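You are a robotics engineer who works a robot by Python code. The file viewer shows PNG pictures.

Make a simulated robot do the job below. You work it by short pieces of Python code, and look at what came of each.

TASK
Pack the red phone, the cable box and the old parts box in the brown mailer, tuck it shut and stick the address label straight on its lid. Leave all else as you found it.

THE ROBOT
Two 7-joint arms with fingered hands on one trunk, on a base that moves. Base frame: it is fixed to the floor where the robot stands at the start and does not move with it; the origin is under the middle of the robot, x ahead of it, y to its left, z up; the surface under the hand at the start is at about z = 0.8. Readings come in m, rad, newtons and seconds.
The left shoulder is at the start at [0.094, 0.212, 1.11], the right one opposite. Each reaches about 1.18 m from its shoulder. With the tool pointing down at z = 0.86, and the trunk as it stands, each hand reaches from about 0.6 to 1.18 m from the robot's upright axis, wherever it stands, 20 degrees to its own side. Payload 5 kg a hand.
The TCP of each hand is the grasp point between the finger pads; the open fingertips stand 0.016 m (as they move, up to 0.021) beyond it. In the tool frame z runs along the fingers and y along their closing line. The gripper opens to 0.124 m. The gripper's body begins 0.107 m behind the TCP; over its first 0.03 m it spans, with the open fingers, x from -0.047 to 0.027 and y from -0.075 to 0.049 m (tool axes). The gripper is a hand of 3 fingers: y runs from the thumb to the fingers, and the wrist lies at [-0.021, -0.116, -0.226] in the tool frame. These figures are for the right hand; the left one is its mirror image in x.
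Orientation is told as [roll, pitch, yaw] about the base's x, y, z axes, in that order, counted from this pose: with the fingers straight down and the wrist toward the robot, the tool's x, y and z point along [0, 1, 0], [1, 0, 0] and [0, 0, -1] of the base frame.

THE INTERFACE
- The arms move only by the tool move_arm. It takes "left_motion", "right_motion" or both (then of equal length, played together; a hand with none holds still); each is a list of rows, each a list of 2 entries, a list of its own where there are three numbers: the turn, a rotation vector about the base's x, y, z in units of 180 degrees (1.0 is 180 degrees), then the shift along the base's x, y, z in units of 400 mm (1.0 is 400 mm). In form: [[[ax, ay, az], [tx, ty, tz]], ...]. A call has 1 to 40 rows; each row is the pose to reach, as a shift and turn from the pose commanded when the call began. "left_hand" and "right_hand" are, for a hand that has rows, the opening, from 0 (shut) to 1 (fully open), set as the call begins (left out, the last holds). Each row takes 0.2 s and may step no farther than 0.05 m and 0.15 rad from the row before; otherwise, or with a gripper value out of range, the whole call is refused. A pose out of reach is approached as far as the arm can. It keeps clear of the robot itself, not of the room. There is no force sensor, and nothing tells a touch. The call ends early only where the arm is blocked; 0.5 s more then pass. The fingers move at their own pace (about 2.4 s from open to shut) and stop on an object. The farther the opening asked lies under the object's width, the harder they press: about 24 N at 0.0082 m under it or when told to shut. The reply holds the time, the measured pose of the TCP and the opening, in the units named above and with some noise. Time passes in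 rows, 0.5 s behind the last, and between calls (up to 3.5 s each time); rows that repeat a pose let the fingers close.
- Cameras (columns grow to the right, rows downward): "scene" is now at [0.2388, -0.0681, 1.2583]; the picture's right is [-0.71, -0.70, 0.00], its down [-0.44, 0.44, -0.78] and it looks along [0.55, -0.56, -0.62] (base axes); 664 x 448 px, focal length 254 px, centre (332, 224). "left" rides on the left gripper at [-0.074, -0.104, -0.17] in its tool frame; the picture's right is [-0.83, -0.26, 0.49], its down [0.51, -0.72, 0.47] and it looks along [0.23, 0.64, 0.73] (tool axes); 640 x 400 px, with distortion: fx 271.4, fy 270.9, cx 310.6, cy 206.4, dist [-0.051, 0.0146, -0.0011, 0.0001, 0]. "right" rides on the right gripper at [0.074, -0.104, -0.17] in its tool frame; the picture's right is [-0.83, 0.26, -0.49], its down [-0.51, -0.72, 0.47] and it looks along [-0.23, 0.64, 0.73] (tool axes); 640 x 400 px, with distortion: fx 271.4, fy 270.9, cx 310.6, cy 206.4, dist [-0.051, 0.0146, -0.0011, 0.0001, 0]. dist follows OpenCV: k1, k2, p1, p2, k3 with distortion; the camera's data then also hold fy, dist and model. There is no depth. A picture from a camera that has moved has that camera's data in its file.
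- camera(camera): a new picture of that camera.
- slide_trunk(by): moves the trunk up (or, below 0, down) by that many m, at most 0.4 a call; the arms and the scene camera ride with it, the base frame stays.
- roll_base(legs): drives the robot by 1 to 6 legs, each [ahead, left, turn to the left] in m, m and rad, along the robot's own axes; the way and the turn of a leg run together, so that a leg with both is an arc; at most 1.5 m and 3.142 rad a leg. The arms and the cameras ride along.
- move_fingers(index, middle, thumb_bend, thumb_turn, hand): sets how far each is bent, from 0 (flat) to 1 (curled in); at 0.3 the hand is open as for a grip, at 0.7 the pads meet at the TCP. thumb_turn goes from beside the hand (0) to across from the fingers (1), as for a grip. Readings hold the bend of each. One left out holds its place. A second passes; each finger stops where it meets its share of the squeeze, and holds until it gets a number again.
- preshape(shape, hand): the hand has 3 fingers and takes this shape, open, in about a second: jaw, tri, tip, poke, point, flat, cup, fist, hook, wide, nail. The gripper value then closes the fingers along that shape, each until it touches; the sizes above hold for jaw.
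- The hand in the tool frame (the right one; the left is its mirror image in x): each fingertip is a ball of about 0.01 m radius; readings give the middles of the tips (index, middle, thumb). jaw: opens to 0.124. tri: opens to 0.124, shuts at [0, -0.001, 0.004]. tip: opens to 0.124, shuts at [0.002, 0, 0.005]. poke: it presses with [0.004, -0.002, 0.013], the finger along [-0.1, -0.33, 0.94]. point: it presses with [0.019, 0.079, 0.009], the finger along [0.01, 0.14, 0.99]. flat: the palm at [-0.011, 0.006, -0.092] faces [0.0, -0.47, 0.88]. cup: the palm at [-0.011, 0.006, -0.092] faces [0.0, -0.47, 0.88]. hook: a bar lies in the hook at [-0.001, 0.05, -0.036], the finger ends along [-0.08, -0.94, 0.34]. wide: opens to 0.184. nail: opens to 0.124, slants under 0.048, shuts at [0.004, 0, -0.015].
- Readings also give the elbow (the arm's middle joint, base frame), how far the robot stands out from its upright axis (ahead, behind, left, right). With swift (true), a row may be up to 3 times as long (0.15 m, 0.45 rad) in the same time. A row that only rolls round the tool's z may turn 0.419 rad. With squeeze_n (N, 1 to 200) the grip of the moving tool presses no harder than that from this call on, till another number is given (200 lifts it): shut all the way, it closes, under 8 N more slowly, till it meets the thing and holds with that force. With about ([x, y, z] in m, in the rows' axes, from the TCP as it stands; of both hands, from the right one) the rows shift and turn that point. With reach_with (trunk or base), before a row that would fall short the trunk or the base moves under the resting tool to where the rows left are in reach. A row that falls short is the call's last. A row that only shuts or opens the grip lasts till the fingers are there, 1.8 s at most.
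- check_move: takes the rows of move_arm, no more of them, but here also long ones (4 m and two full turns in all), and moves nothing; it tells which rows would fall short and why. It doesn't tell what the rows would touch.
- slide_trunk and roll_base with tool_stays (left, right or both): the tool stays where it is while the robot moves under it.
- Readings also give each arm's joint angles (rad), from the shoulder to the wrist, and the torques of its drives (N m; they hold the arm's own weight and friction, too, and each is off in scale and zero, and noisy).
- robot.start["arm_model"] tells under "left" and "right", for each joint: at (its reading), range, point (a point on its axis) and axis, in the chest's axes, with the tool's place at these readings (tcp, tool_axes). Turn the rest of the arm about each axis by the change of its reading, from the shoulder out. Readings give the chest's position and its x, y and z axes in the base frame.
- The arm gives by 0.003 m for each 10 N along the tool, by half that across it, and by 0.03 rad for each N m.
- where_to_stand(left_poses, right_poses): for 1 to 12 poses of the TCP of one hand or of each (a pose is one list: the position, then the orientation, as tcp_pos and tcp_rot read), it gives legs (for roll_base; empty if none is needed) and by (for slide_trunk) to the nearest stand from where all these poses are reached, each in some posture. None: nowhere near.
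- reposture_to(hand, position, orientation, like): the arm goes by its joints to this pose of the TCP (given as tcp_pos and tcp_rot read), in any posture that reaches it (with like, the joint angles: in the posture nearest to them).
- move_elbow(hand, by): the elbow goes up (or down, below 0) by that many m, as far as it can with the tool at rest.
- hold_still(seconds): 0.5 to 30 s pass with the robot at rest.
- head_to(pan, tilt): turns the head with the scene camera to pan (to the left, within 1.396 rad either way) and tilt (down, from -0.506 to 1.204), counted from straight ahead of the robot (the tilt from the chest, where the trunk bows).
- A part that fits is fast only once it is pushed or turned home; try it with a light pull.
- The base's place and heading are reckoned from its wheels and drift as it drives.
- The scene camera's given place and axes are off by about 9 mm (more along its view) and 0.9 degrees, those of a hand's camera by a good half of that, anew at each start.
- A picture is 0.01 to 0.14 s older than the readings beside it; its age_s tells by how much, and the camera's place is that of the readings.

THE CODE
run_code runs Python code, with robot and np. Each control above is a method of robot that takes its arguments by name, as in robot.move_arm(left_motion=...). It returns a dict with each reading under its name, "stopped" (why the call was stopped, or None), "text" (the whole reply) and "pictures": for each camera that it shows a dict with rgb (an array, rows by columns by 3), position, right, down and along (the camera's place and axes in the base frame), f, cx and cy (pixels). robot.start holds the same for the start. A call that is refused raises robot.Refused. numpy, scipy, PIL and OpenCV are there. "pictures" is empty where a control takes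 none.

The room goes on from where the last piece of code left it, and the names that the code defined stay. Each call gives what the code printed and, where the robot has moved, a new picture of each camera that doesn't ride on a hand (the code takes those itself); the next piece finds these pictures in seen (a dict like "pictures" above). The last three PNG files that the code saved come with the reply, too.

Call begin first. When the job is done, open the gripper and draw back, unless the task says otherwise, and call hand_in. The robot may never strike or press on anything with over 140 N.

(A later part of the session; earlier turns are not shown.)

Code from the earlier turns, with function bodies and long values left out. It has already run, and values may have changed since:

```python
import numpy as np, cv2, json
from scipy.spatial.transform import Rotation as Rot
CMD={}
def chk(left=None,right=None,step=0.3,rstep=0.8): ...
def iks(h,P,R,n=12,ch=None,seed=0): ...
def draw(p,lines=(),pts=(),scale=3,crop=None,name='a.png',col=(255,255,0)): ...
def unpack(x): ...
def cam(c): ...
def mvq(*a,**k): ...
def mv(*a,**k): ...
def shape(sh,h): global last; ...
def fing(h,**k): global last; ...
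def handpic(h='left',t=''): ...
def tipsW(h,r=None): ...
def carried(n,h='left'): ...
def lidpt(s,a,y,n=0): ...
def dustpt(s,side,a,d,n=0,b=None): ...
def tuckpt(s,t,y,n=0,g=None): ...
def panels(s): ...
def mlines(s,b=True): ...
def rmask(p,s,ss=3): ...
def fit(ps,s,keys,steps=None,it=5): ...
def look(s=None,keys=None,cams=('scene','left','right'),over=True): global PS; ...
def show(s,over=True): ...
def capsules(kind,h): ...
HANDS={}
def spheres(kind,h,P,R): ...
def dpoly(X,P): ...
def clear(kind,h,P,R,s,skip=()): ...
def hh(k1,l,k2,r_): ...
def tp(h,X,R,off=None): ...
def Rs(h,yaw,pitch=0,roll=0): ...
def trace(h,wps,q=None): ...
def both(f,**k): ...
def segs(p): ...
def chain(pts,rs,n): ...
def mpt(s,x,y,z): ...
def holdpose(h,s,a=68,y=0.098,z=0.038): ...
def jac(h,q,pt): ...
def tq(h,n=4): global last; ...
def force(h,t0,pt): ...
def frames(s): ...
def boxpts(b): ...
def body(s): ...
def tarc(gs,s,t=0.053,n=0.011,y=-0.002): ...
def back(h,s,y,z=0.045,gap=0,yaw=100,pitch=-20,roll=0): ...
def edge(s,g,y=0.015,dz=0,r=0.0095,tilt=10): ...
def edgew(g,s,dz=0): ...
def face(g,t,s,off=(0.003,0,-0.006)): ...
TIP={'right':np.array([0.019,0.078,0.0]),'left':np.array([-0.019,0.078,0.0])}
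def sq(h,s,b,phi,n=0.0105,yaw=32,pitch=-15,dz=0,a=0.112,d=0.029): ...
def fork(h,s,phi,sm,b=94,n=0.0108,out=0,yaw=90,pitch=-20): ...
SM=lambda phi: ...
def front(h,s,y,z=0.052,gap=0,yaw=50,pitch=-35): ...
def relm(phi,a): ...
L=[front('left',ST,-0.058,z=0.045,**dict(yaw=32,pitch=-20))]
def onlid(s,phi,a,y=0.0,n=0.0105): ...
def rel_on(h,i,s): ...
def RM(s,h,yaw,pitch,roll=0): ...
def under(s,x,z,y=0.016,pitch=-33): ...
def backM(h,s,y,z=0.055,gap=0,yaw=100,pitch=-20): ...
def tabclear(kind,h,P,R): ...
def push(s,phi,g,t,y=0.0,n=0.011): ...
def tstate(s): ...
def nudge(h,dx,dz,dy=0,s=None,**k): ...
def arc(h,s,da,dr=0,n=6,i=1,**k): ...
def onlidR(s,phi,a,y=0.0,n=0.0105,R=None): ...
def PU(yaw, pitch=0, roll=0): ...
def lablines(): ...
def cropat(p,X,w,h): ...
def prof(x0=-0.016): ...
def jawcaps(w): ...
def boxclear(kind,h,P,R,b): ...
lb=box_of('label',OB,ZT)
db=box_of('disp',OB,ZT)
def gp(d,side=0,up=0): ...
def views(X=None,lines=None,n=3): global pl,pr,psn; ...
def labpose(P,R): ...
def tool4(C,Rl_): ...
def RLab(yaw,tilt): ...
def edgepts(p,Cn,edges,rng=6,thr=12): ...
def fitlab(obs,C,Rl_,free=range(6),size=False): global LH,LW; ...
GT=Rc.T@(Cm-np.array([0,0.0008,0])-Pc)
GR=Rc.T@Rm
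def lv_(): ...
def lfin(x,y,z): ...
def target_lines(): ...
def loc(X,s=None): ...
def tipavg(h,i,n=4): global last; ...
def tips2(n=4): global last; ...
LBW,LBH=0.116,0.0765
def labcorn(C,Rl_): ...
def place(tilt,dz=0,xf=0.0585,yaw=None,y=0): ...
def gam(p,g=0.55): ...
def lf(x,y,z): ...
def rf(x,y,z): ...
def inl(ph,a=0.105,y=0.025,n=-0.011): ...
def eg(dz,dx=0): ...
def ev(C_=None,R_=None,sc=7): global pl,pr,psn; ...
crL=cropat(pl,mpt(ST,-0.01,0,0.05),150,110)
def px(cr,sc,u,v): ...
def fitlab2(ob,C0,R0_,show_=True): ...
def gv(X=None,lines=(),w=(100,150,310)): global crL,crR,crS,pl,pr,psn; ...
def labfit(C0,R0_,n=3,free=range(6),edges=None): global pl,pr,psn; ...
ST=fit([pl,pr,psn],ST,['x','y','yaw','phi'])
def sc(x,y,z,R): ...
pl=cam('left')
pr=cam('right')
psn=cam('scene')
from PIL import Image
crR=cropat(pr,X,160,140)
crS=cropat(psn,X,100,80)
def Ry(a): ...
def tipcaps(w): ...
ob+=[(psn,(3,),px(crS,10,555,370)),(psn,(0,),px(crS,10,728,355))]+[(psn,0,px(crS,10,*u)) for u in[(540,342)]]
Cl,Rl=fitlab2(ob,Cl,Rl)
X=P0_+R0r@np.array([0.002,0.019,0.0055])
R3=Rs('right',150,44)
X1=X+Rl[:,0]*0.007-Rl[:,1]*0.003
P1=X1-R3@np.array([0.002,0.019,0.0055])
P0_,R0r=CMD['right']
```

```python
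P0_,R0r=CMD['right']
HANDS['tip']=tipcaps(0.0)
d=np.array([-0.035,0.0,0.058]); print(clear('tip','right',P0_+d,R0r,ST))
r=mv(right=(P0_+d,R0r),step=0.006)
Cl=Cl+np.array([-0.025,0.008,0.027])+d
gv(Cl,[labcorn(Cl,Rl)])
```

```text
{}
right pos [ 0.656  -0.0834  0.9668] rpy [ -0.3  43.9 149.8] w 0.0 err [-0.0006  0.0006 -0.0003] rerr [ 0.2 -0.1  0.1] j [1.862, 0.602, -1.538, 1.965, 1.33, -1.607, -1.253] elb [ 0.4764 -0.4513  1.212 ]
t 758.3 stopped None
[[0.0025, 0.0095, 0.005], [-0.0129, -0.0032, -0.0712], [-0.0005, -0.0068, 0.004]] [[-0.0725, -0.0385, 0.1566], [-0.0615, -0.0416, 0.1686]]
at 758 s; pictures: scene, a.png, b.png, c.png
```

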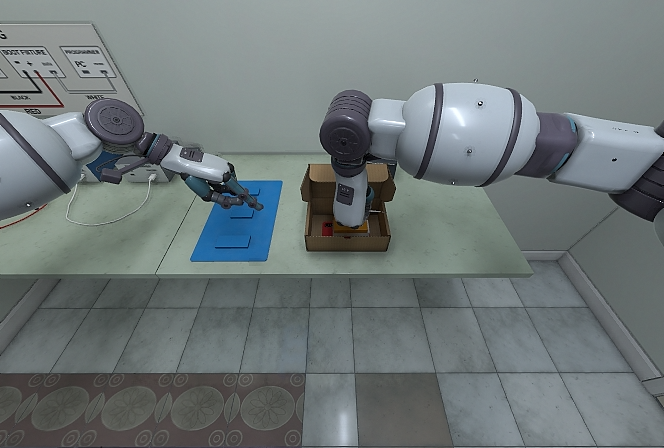

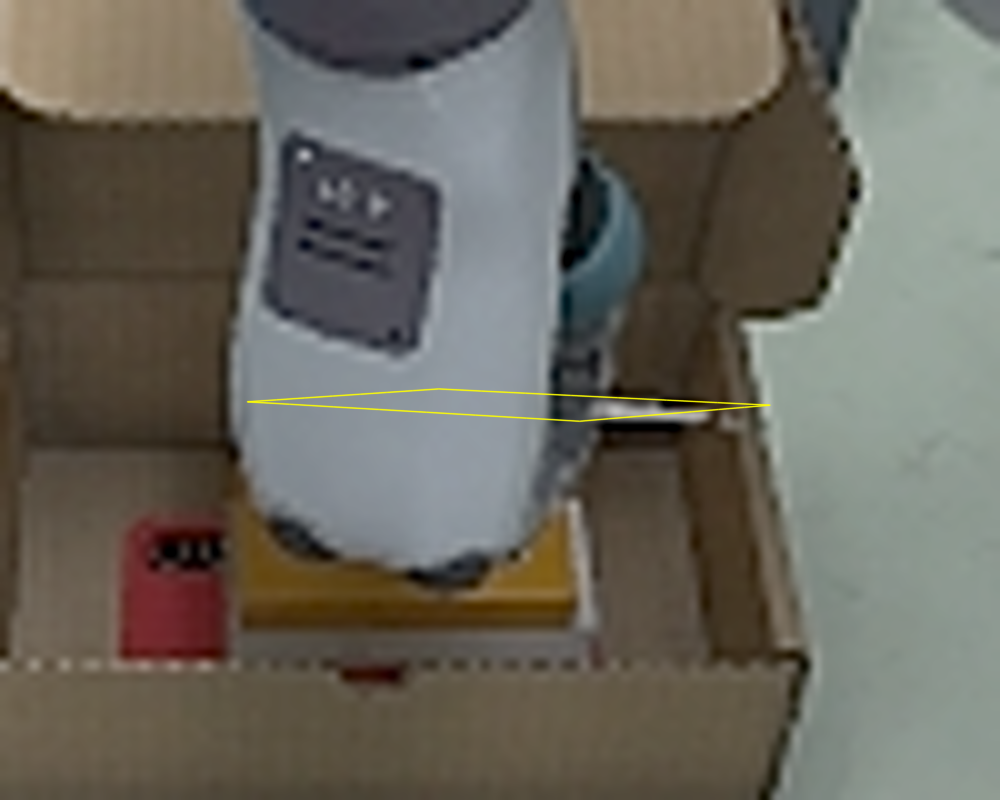

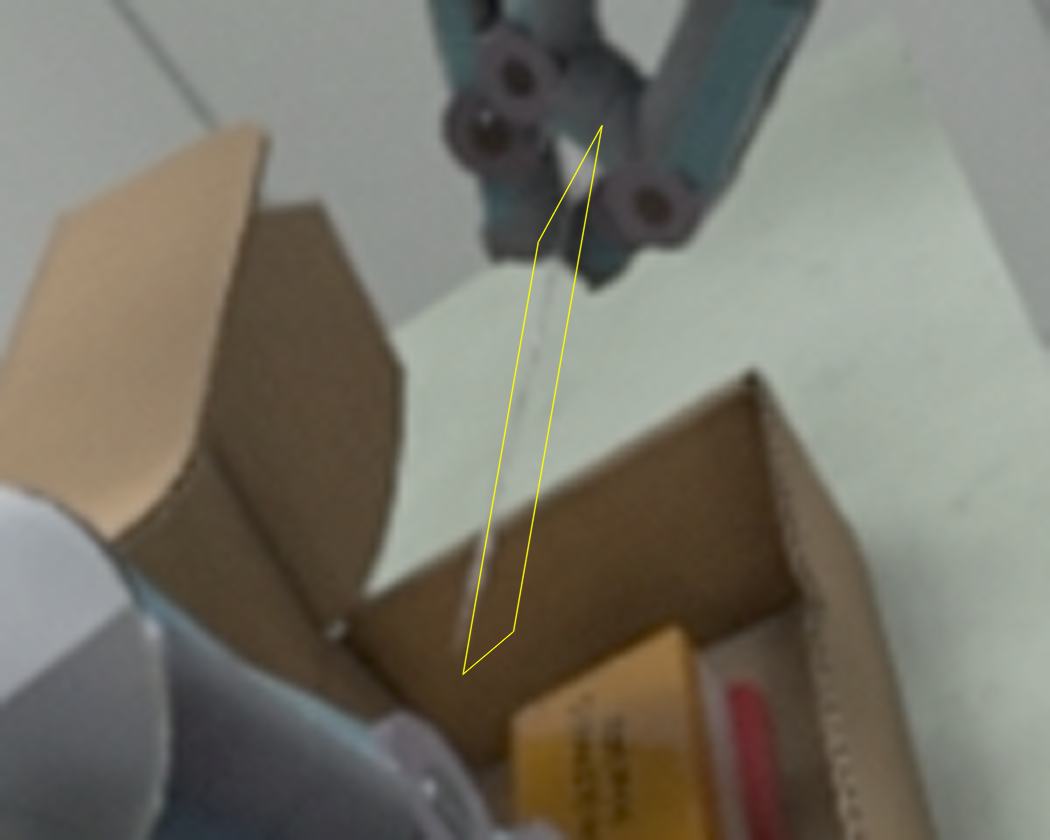

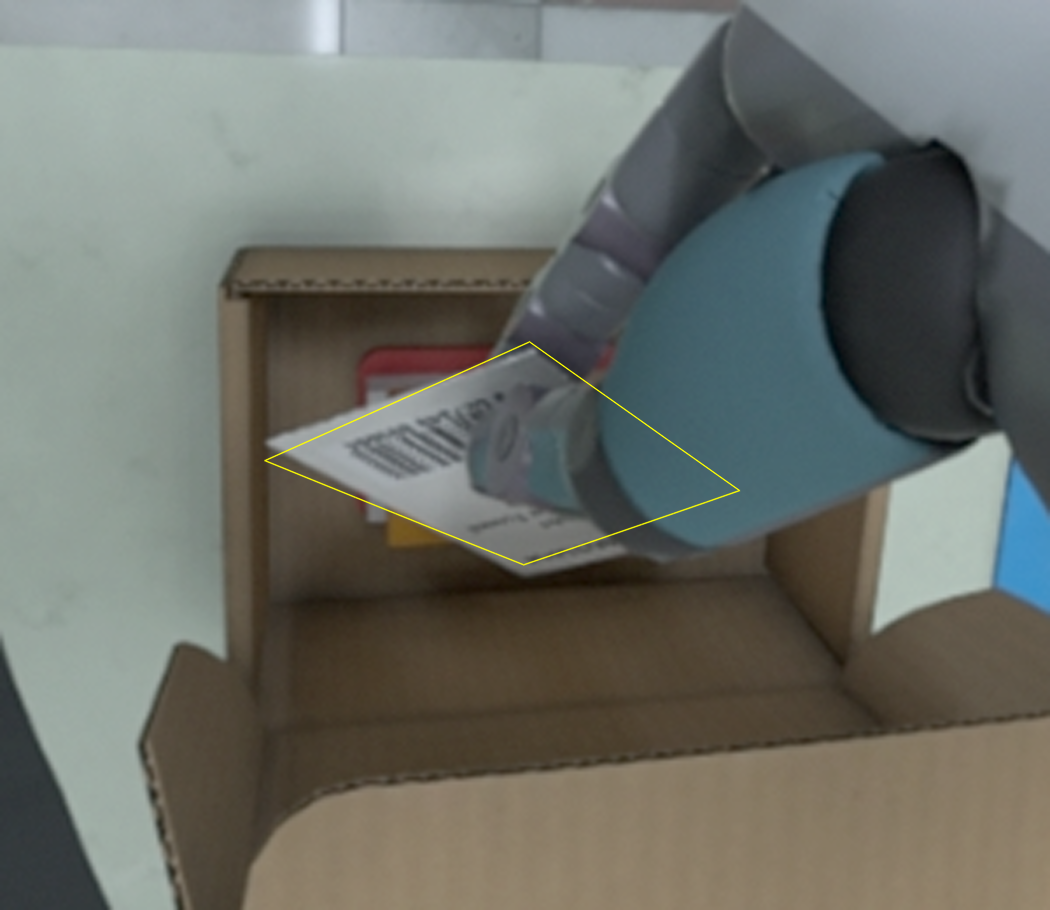

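```python
ob=[(pr,(3,),px(crR,3.5,540,347)),(pr,(0,),px(crR,3.5,266,442)),(pr,(1,),px(crR,3.5,525,577)),(pr,2,px(crR,3.5,575,377)),(pr,1,px(crR,3.5,615,555))]
ob+=[(pl,2,px(crL,7,*u)) for u in[(550,275),(490,540)]]+[(pl,0,px(crL,7,*u)) for u in [(478,545),(459,640)]]
ob+=[(psn,(0,),px(crS,10,752,427))]+[(psn,0,px(crS,10,*u)) for u in[(610,402)]]
Cl,Rl=fitlab2(ob,Cl,Rl)
print('tip in label',(tipsW('right')[0]-Cl)@Rl,'thumb',(tipsW('right')[2]-Cl)@Rl,'normal',Rl[:,2])
Pm,Rm=CMD['right']
GT2=Rm.T@(Cl-Pm); GR2=Rm.T@Rl
print(GT2,GR2.round(3)); print(GT,GR.round(3))
print(db,lb)
gv(Cl,[labcorn(Cl,Rl)])
```

```text
res [-0.2  0.1  0.9 -0.2 -0.1 -0.3  0.1 -0.  -0.6  0.2  0.1 -0.5  1.6 -0.6 -0.3]
[-0.0355 -0.0312  0.1351] [48.3 26.7 33.9]
corners [[-0.0532, -0.098, 0.1421], [0.0164, -0.0213, 0.09], [-0.0177, 0.0356, 0.1282], [-0.0874, -0.0412, 0.1803]]
tip in label [-0.0367  0.0218 -0.0079] thumb [-0.0375  0.0206  0.0086] normal [ 0.6643 -0.0938  0.7415]
[-0.0228  0.005   0.0396] [[-0.875 -0.414 -0.251]
 [ 0.181  0.201 -0.963]
 [ 0.449 -0.888 -0.101]]
[ 0.0028 -0.0028  0.0479] [[ 0.137 -0.991 -0.004]
 [-0.077 -0.006 -0.997]
 [ 0.988  0.137 -0.077]]
[np.float64(1.0436327398207257), np.float64(-0.18010484726218426), np.float64(-0.09817308296469315), np.float64(0.10753721699980295), np.float64(0.1187477588486321), np.float64(0.800020682797019), np.float64(0.87317206910317)] [np.float64(1.0131214424173054), np.float64(-0.1770960188355825), np.float64(-0.09391746132979091), np.float64(0.11667660193686029), np.float64(0.07722192493863854), np.float64(0.8756485714311156), np.float64(0.8759485714311156)]
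[[0.0025, 0.0095, 0.005], [-0.0129, -0.0032, -0.0712], [-0.0005, -0.0068, 0.004]] [[-0.0725, -0.0385, 0.1566], [-0.0615, -0.0416, 0.1686]]
at 758 s; pictures: a.png, b.png, c.png
```

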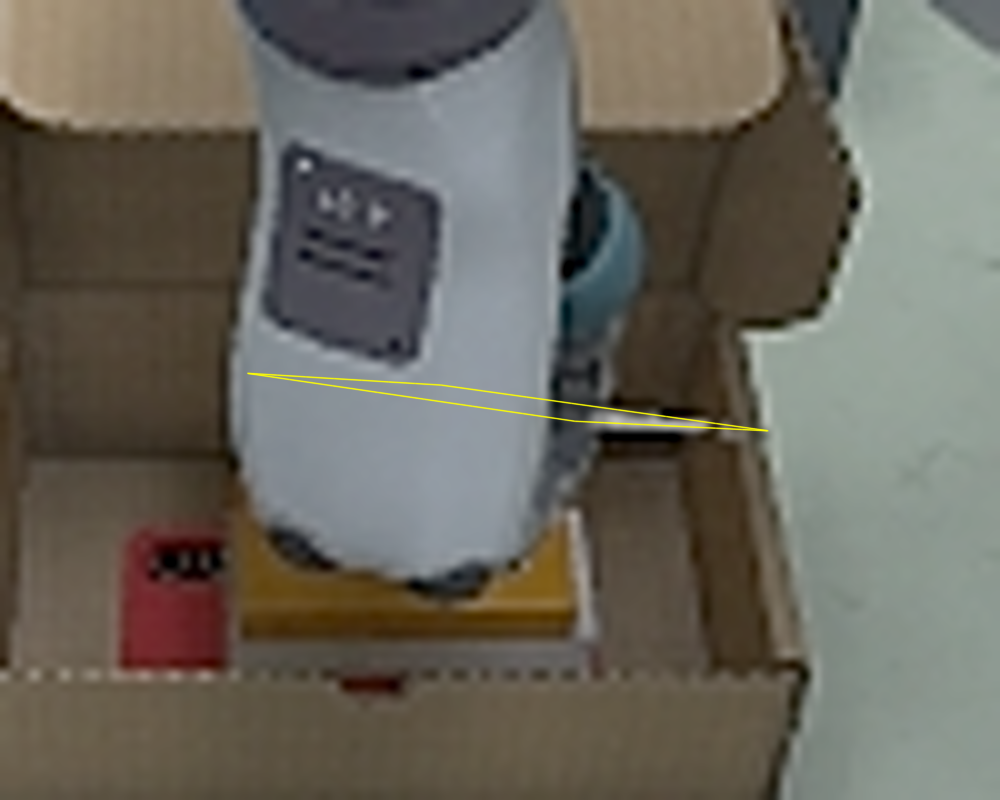

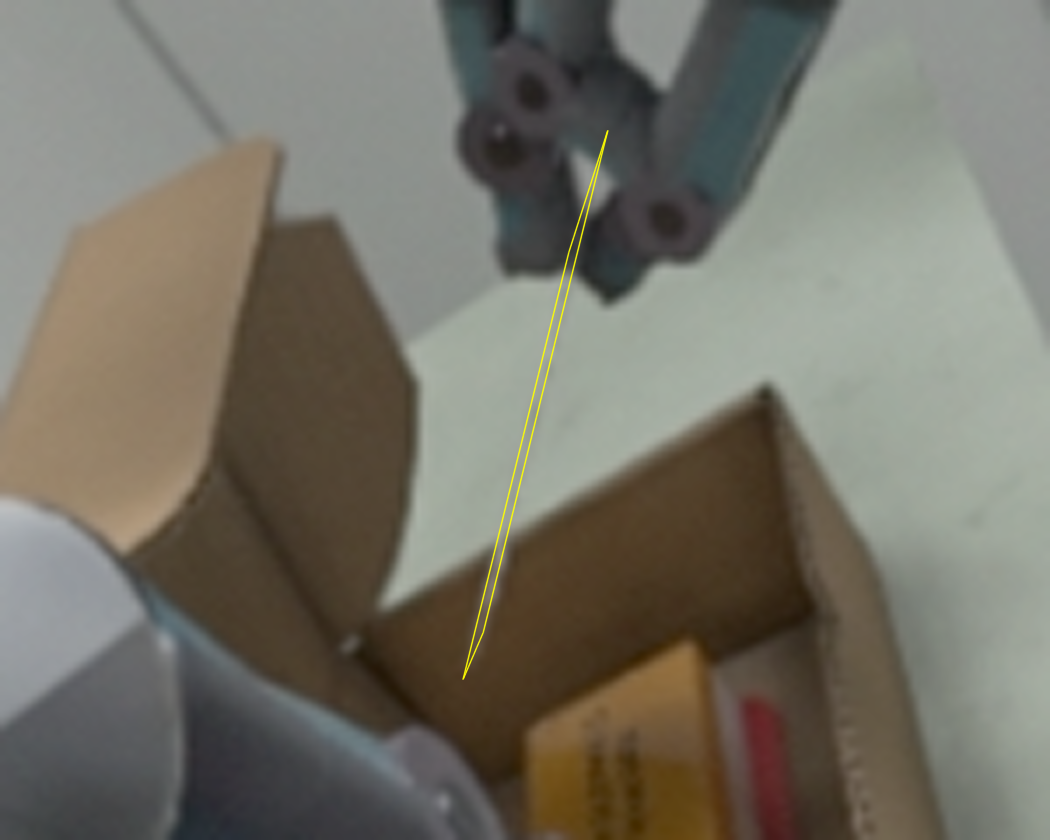

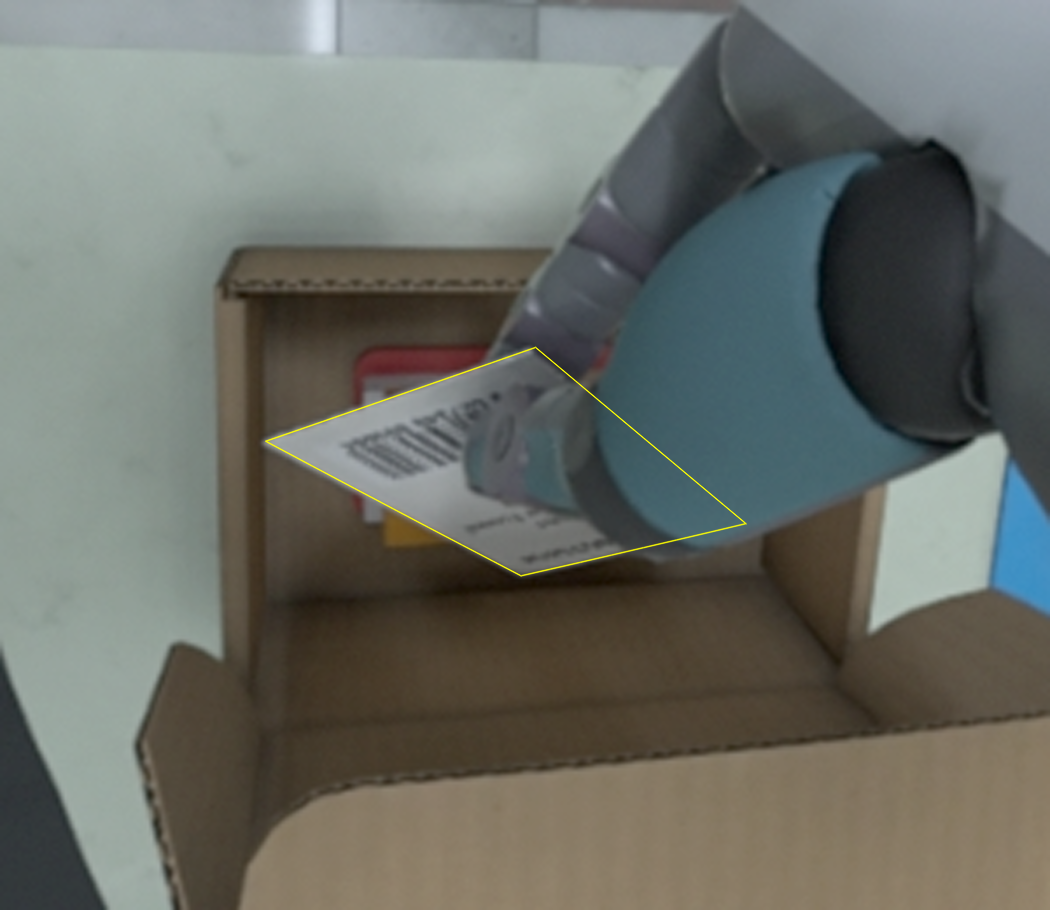

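```python
GT,GR=GT2,GR2
def labclear(P,R,s):
    C_,R_=labpose(P,R); G=np.array([C_+R_@np.array([a,b,0]) for a in np.linspace(-LBW/2,LBW/2,13) for b in np.linspace(-LBH/2,LBH/2,9)])
    Q=panels(s); B=boxpts(body(s)); Q.update(wR=B[[0,1,5,4]],wB=B[[1,2,6,5]],wL=B[[2,3,7,6]],wF=B[[3,0,4,7]])
    return {n:round(dpoly(G,p).min()*1000) for n,p in Q.items() if dpoly(G,p).min()<0.04},round(G[:,2].min(),3)
P0_,R0r=CMD['right']
Pq,Rq=tool4(np.array([0.74,-0.33,0.93]),RLab(88,0))
wps=[(P0_+np.array([-0.035,-0.0,0.0]),R0r),(np.array([0.622,-0.17,0.967]),R0r),(np.array([0.622,-0.26,0.967]),R0r),(np.array([0.65,-0.35,0.96]),R0r),(Pq,Rq)]
for w in wps: print(labclear(*w,ST),clear('tip','right',*w,ST),tabclear('tip','right',*w))
trace('right',wps); chk(right=wps)
```

```text
({}, np.float64(0.89)) {} (147, 'idx2')
({'wR': 21}, np.float64(0.89)) {} (147, 'idx2')
({}, np.float64(0.89)) {} (147, 'idx2')
({}, np.float64(0.883)) {} (140, 'idx2')
({}, np.float64(0.93)) {} (85, 'idx0')
right [ 1.86  0.62 -1.54  2.05  1.33 -1.62 -1.19] marg 0.39 0.0 0.0
right [ 1.85  0.81 -1.54  2.11  1.33 -1.59 -1.31] marg 0.4 0.0 0.0
right [ 1.85  0.99 -1.54  2.14  1.33 -1.55 -1.46] marg 0.38 0.0 0.0
right [ 1.85  1.12 -1.54  2.05  1.34 -1.5  -1.67] marg 0.47 0.0 0.0
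right [ 1.66  1.41 -1.65  2.    1.35 -0.37 -2.81] marg 0.2 0.0 0.0
every row is in reach
right fingertips at the last pose, as now bent (base frame): [[0.372, -1.115, 0.923], [0.297, -1.116, 0.946], [0.373, -1.116, 0.939]]
at 758 s; pictures: scene
```

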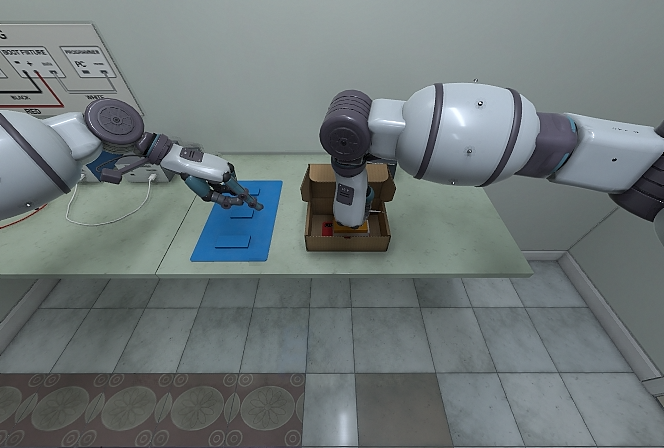

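```python
r=mv(right=wps[:4],step=0.02)
pr=cam('right'); Image.fromarray(pr['rgb']).resize((1280,800),Image.LANCZOS).save('a.png')
for yaw in (75,88,100):
    Pq,Rq=tool4(np.array([1.035,-0.215,0.88]),RLab(yaw,0))
    print(yaw,Pq,clear('tip','right',Pq,Rq,ST),boxclear('tip','right',Pq,Rq,db),tabclear('tip','right',Pq,Rq))
    iks('right',Pq,Rq,n=8)
```

```text
right pos [ 0.6506 -0.35    0.9591] rpy [ -0.3  43.9 149.8] w 0.0 err [ 0.0006 -0.     -0.0009] rerr [ 0.2 -0.1  0.1] j [1.861, 1.122, -1.548, 2.047, 1.346, -1.489, -1.676] elb [ 0.3074 -0.6288  1.232 ]
t 762.3 stopped None
75 [ 1.0011 -0.246   0.8831] {} (-3, 'idx2') (35, 'idx0')
0.79 [ 1.66  0.74 -1.54  1.31 -2.07  0.49  0.74] elb [ 0.42 -0.51  1.14]
0.47 [ 1.12  0.45 -0.47  1.31 -2.39  0.95  0.21] elb [ 0.37 -0.41  0.95]
0.45 [ 1.47  0.71 -1.21  1.31  1.   -0.63 -2.55] elb [ 0.41 -0.5   1.08]
0.43 [ 1.1   0.4  -0.38  1.31 -2.44  0.99  0.16] elb [ 0.37 -0.39  0.94]
0.29 [ 1.05  0.24 -0.14  1.31 -2.57  1.1  -0.01] elb [ 0.37 -0.32  0.91]
0.05 [ 1.06 -0.02  0.22  1.31 -2.81  1.23 -0.29] elb [ 0.38 -0.21  0.9 ]
0.05 [-1.07  2.52  0.86  1.31  0.94 -0.17 -1.79] elb [ 0.47 -0.47  1.27]
0.05 [ 1.11  0.43 -0.43  1.31  0.73 -0.97 -2.95] elb [ 0.37 -0.4   0.94]
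88 [ 1.0089 -0.2528  0.8831] {} (2, 'idx2') (35, 'idx0')
1.12 [ 1.62  0.74 -1.45  1.19 -1.51  0.51 -0.01] elb [ 0.42 -0.51  1.13]
0.93 [ 1.27  0.59 -0.73  1.19 -1.93  0.85 -0.09] elb [ 0.39 -0.46  1.01]
0.79 [ 1.19  0.49 -0.5   1.19 -2.07  0.97 -0.16] elb [ 0.39 -0.42  0.98]
0.63 [ 1.13  0.37 -0.26  1.19 -2.23  1.09 -0.25] elb [ 0.38 -0.38  0.95]
0.21 [ 2.09  0.61 -2.36  1.19 -0.11  0.19 -0.86] elb [ 0.47 -0.47  1.28]
0.05 [ 1.18 -0.09  0.48  1.19 -2.81  1.38 -0.68] elb [ 0.42 -0.19  0.94]
0.05 [-1.1   2.5   0.89  1.19 -0.44  0.2  -0.59] elb [ 0.47 -0.48  1.26]
100 [ 1.0174 -0.2574  0.8831] {} (6, 'idx2') (35, 'idx0')
0.97 [ 1.58  0.69 -1.31  1.   -1.2   0.71 -0.54] elb [ 0.43 -0.49  1.11]
0.97 [ 1.41  0.62 -0.92  1.   -1.52  0.87 -0.49] elb [ 0.42 -0.47  1.06]
0.86 [ 1.26  0.46 -0.44  1.   -1.89  1.09 -0.53] elb [ 0.41 -0.41  1.  ]
0.81 [ 1.24  0.41 -0.32  1.   -1.99  1.15 -0.56] elb [ 0.41 -0.39  0.98]
0.36 [ 1.98  0.62 -2.21  1.   -0.17  0.48 -1.03] elb [ 0.47 -0.47  1.24]
0.05 [ 1.3  -0.05  0.6   1.   -2.81  1.49 -0.93] elb [ 0.45 -0.21  0.98]
at 762 s; pictures: scene, a.png
```

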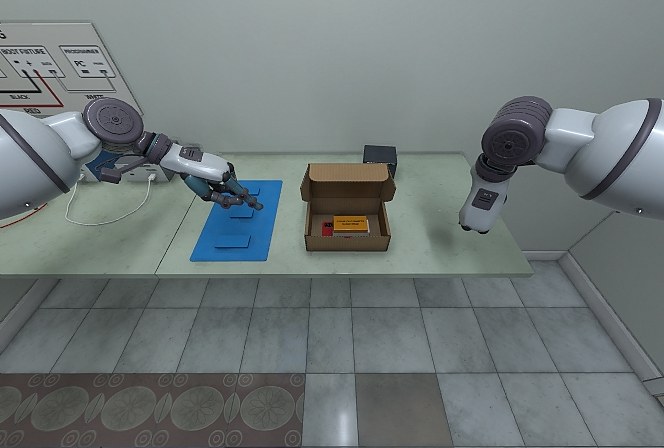

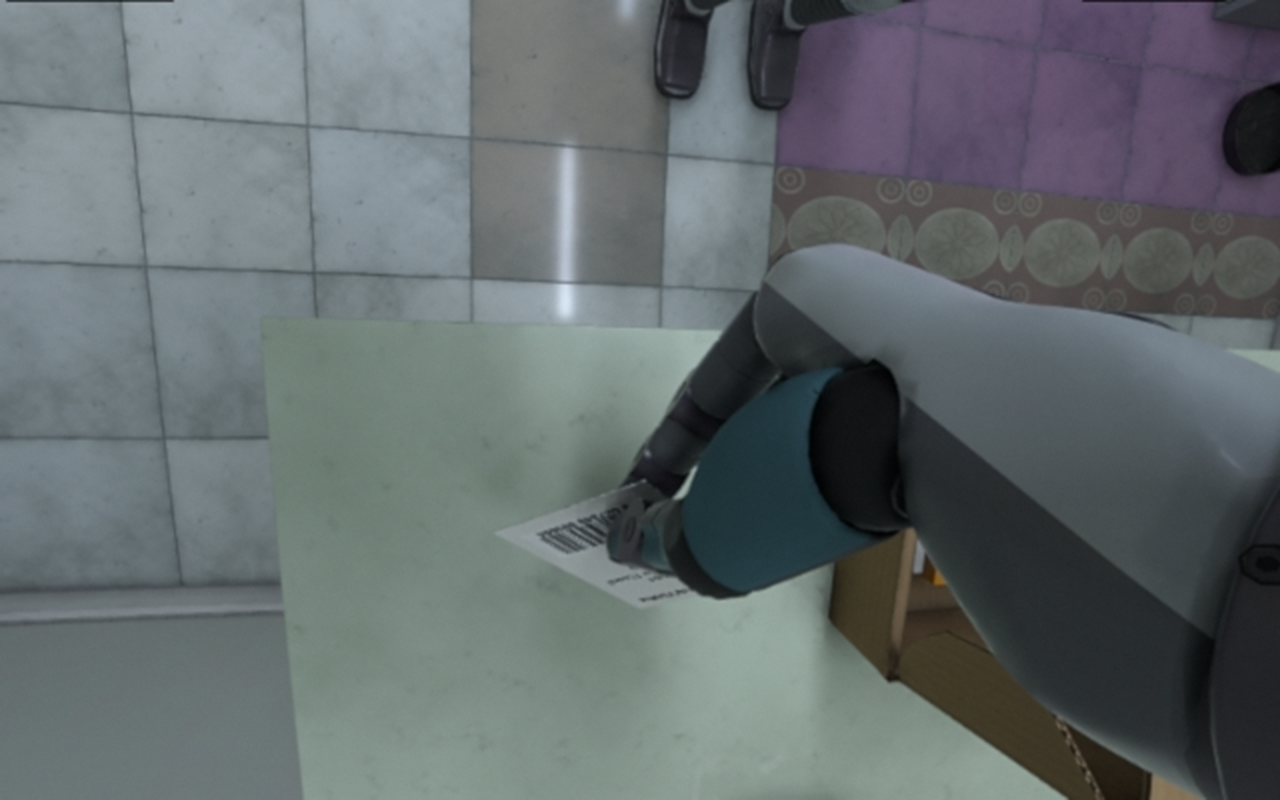

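```python
Pq,Rq=tool4(np.array([0.90,-0.29,0.93]),RLab(68,0))
P0_,R0r=CMD['right']
sl=Slerp([0,1],Rot.from_matrix([R0r,Rq])) if 'Slerp' in globals() else None
wps=[(P0_+(Pq-P0_)*t,sl(t).as_matrix()) for t in (0.25,0.5,0.75,1)]
for w in wps: print(labclear(*w,ST),clear('tip','right',*w,ST),tabclear('tip','right',*w))
trace('right',wps)
r=mv(right=wps,step=0.02,rstep=0.08)
pr=cam('right'); psn=cam('scene')
def dbl(b):
    c,s_=np.cos(b[2]),np.sin(b[2]); return np.array([[b[0]+c*u*b[3]/2-s_*v*b[4]/2,b[1]+s_*u*b[3]/2+c*v*b[4]/2,b[6]] for u,v in((-1,-1),(1,-1),(1,1),(-1,1),(-1,-1))])
L=[dbl(db),labcorn(*labpose(*CMD['right']))]
draw(gam(pr,0.6),L,[],scale=2,name='a.png'); draw(gam(psn,0.6),L,[],scale=8,crop=cropat(psn,np.array([1.0,-0.22,0.88]),140,100),name='b.png')
```

```text
Traceback (most recent call last):
  File "code181", line 4, in <module>
    wps=[(P0_+(Pq-P0_)*t,sl(t).as_matrix()) for t in (0.25,0.5,0.75,1)]
                         ~~^^^
TypeError: 'NoneType' object is not callable
at 762 s; pictures: none, as the robot has not moved
```

```python
from scipy.spatial.transform import Slerp
sl=Slerp([0,1],Rot.from_matrix([R0r,Rq]))
wps=[(P0_+(Pq-P0_)*t,sl(t).as_matrix()) for t in (0.25,0.5,0.75,1)]
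for w in wps: print(labclear(*w,ST),clear('tip','right',*w,ST),tabclear('tip','right',*w))
trace('right',wps)
assert all(not clear('tip','right',*w,ST) for w in wps)
r=mv(right=wps,step=0.02,rstep=0.08)
pr=cam('right'); psn=cam('scene')
def dbl(b):
    c,s_=np.cos(b[2]),np.sin(b[2]); return np.array([[b[0]+c*u*b[3]/2-s_*v*b[4]/2,b[1]+s_*u*b[3]/2+c*v*b[4]/2,b[6]] for u,v in((-1,-1),(1,-1),(1,1),(-1,1),(-1,-1))])
L=[dbl(db),labcorn(*labpose(*CMD['right']))]
draw(gam(pr,0.6),L,[],scale=2,name='a.png'); draw(gam(psn,0.6),L,[],scale=8,crop=cropat(psn,np.array([1.0,-0.22,0.88]),140,100),name='b.png')
```

```text
({}, np.float64(0.893)) {} (132, 'idx1')
({}, np.float64(0.905)) {} (117, 'idx0')
({}, np.float64(0.918)) {} (100, 'idx0')
({}, np.float64(0.93)) {} (85, 'idx0')
right [ 1.83  1.12 -1.55  2.03  1.19 -1.32 -1.77] marg 0.48 0.0 0.0
right [ 1.79  1.12 -1.56  1.99  1.03 -1.12 -1.85] marg 0.53 0.0 0.0
right [ 1.73  1.1  -1.56  1.91  0.88 -0.89 -1.91] marg 0.6 0.0 0.0
right [ 1.67  1.06 -1.55  1.8   0.74 -0.64 -1.96] marg 0.72 0.0 0.0
right pos [ 0.8633 -0.3172  0.9328] rpy [-67.7  74.3 116.5] w 0.0 err [ 0.0008 -0.0006 -0.0003] rerr [0.  0.1 0.2] j [1.641, 1.061, -1.527, 1.792, 0.74, -0.646, -1.979] elb [ 0.3156 -0.6121  1.178 ]
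t 765.2 stopped None
at 765 s; pictures: scene, a.png, b.png
```

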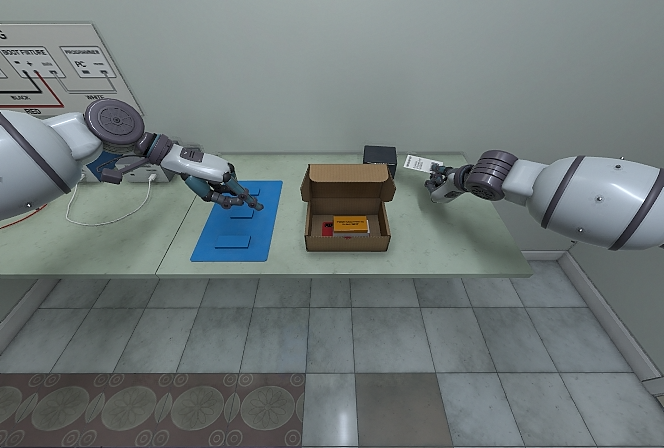

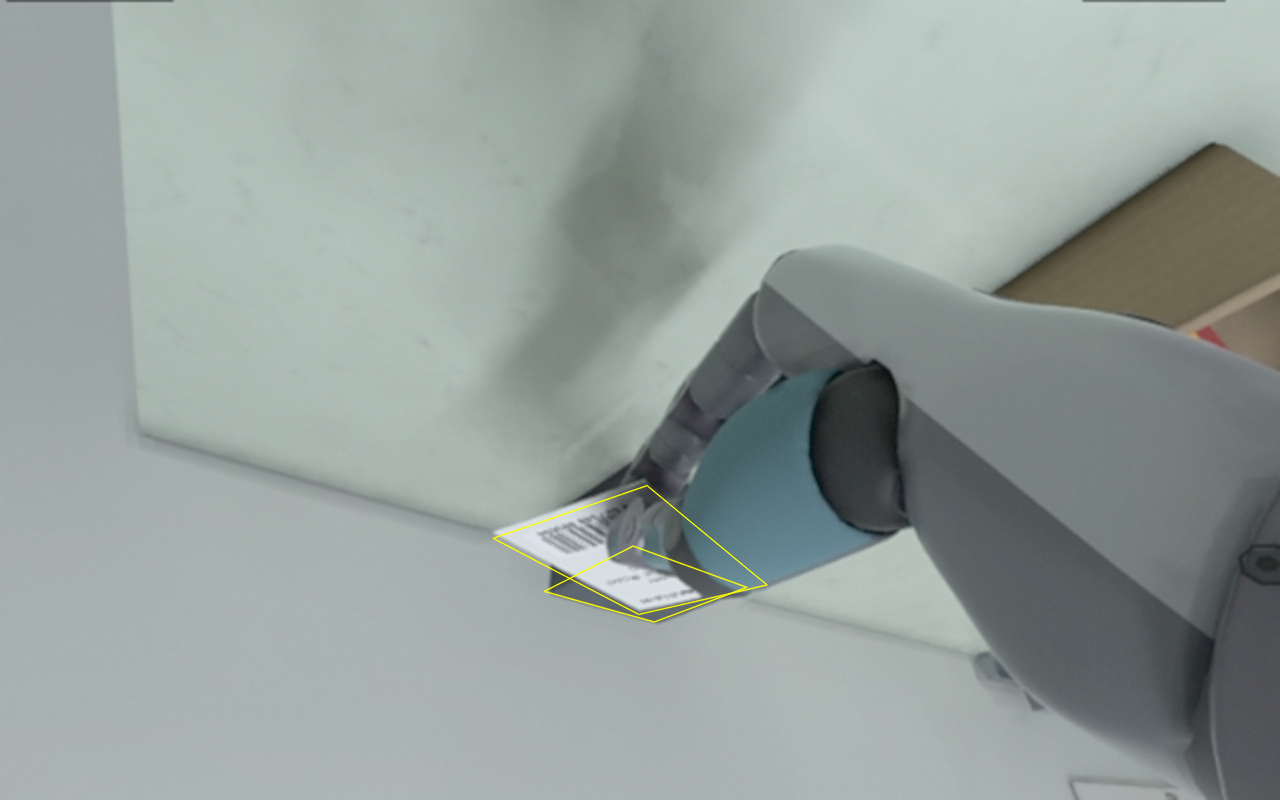

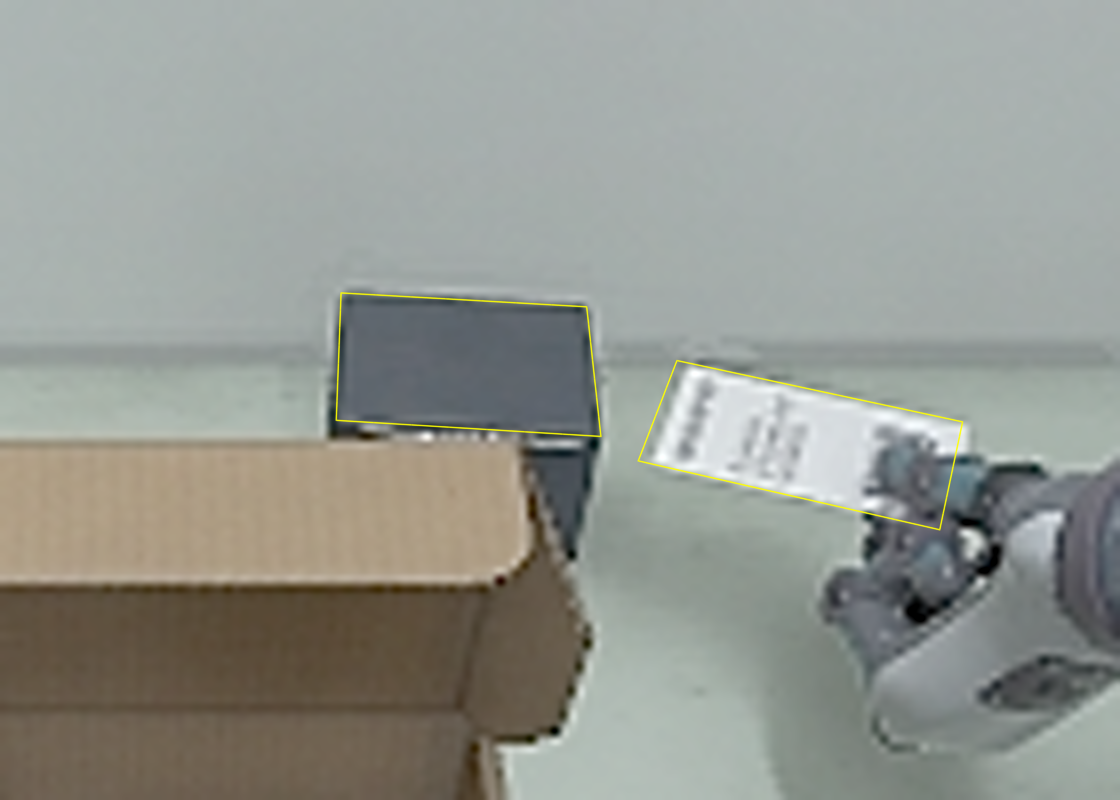

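```python
def dpt(a,b,z): 
    c,s_=np.cos(db[2]),np.sin(db[2]); return np.array([db[0]+c*a-s_*b,db[1]+s_*a+c*b,z])
def dloc(X):
    c,s_=np.cos(db[2]),np.sin(db[2]); d=np.array(X)[:2]-np.array(db[:2]); return np.array([d@[c,s_],d@[-s_,c],X[2]]).round(4)
Pq,Rq=tool4(dpt(-0.040,-0.0334,0.892),RLab(78,0))
P0_,R0r=CMD['right']; sl=Slerp([0,1],Rot.from_matrix([R0r,Rq]))
wps=[(P0_+(Pq+np.array([0,0,0.02])-P0_)*t,sl(t).as_matrix()) for t in (0.5,1)]+[(Pq,Rq)]
for w in wps: print(labclear(*w,ST),clear('tip','right',*w,ST),tabclear('tip','right',*w),boxclear('tip','right',*w,db))
trace('right',wps)
Lw=(np.array([0.90,0.16,1.0]),Rs('left',95,5))
print(clear('point','left',*Lw,ST),hh('point',Lw,'tip',(Pq,Rq))); trace('left',[Lw]); chk(left=Lw)
```

```text
({}, np.float64(0.921)) {} (76, 'idx0') (78, 'idx2')
({}, np.float64(0.912)) {} (67, 'idx0') (25, 'idx2')
({}, np.float64(0.892)) {} (47, 'idx0') (8, 'idx2')
right [ 1.69  0.94 -1.57  1.63  0.88 -0.57 -2.15] marg 0.85 0.0 0.0
right [ 1.72  0.82 -1.6   1.45  1.09 -0.5  -2.39] marg 0.61 0.0 0.0
right [ 1.7   0.81 -1.61  1.43  1.08 -0.47 -2.39] marg 0.61 0.0 0.0
{} (317, 'idx2', 'palm')
left [ 1.91  0.45 -1.44  0.85  1.99 -1.43 -1.31] marg 0.58 0.0 0.0
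every row is in reach
left fingertips at the last pose, as now bent (base frame): [[0.64, -0.712, 0.989], [0.695, -0.653, 1.069], [0.646, -0.681, 1.028]]
at 765 s; pictures: scene
```

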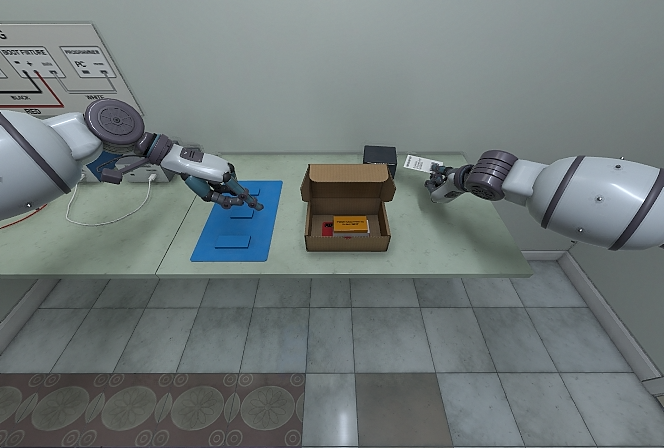

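```python
def campix(h,P,R,X):
    m=1 if h=='right' else -1
    pos=P+R@np.array([0.074*m,-0.104,-0.17]); rt=R@np.array([-0.83,0.26*m,-0.49*m]); dn=R@np.array([-0.51*m,-0.72,0.47]); al=R@np.array([-0.23*m,0.64,0.73])
    d=np.array(X)-pos; return np.array([310.6+271*(d@rt)/(d@al),206.4+271*(d@dn)/(d@al)]).round(),pos.round(3),round(np.linalg.norm(d),3)
for P,yaw,pitch in [((0.95,0.12,0.95),60,-20),((0.98,0.12,0.93),60,-25),((0.98,0.12,0.92),55,-30),((0.98,0.12,0.92),50,-30)]:
    Lw=(np.array(P),Rs('left',yaw,pitch)); print(P,yaw,campix('left',*Lw,dpt(-0.04,-0.03,0.88)),clear('point','left',*Lw,ST),tabclear('point','left',*Lw),boxclear('point','left',*Lw,db),'tipx',(Lw[0]+Lw[1]@TIP['left']).round(3)); trace('left',[Lw])
```

```text
(0.95, 0.12, 0.95) 60 (array([372., 133.]), array([0.808, 0.218, 1.074]), np.float64(0.505)) {} (168, 'idx2') (185, 'idx2') tipx [0.97  0.047 0.977]
left [ 1.69  0.59 -1.31  1.06  2.06 -0.78 -0.95] marg 0.8 0.0 0.0
(0.98, 0.12, 0.93) 60 (array([391., 130.]), array([0.833, 0.227, 1.04 ]), np.float64(0.491)) {} (149, 'th1') (178, 'idx2') tipx [0.999 0.049 0.963]
left [ 1.63  0.51 -1.21  0.9   2.16 -0.8  -1.15] marg 0.71 0.0 0.0
(0.98, 0.12, 0.92) 55 (array([412., 131.]), array([0.819, 0.221, 1.015]), np.float64(0.483)) {} (139, 'th1') (180, 'idx2') tipx [1.003 0.054 0.959]
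left [ 1.56  0.55 -1.17  0.98  2.17 -0.66 -1.14] marg 0.69 0.0 0.0
(0.98, 0.12, 0.92) 50 (array([429., 124.]), array([0.811, 0.207, 1.015]), np.float64(0.474)) {} (139, 'th1') (183, 'idx2') tipx [1.009 0.056 0.959]
left [ 1.57  0.59 -1.22  1.07  2.1  -0.54 -1.  ] marg 0.76 0.0 0.0
at 765 s; pictures: none, as the robot has not moved
```

```python
Lw=(np.array([0.98,0.13,0.93]),Rs('left',60,-25))
r=mv(left=[(np.array([0.80,0.25,0.97]),Rs('left',70,-15)),(np.array([0.95,0.22,0.95]),Rs('left',62,-22)),Lw],right=wps,step=0.02,rstep=0.08)
Cl,Rl=labpose(*CMD['right'])
def dv(lines):
    global pl,pr,psn,crL,crR,crS
    pl=cam('left'); pr=cam('right'); psn=cam('scene'); X=dpt(-0.04,-0.03,0.88)
    crR=cropat(pr,X,300,260); crL=cropat(pl,X,150,120); crS=cropat(psn,X,100,80)
    draw(gam(psn,0.7),lines,[],scale=10,crop=crS,name='a.png'); draw(gam(pl,0.7),lines,[],scale=7,crop=crL,name='b.png'); draw(gam(pr,0.7),lines,[],scale=3.5,crop=crR,name='c.png')
dv([dbl(db),labcorn(Cl,Rl)])
```

```text
left pos [0.9811 0.1306 0.9296] rpy [  0.  -25.  -60.2] w 0.0 err [ 0.0011  0.0006 -0.0004] rerr [ 0.   0.  -0.2] j [1.639, 0.52, -1.218, 0.887, 2.175, -0.812, -1.164] elb [0.4697 0.4189 1.1277]
right pos [ 0.9693 -0.2425  0.8945] rpy [-68.9  74.3 125.1] w 0.0 err [ 0.001  -0.0004 -0.0006] rerr [ 0.2 -0.2 -0.1] j [1.723, 0.806, -1.646, 1.429, 1.065, -0.454, -2.349] elb [ 0.41   -0.5362  1.1698]
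t 769.6 stopped None
at 770 s; pictures: scene, a.png, b.png, c.png
```

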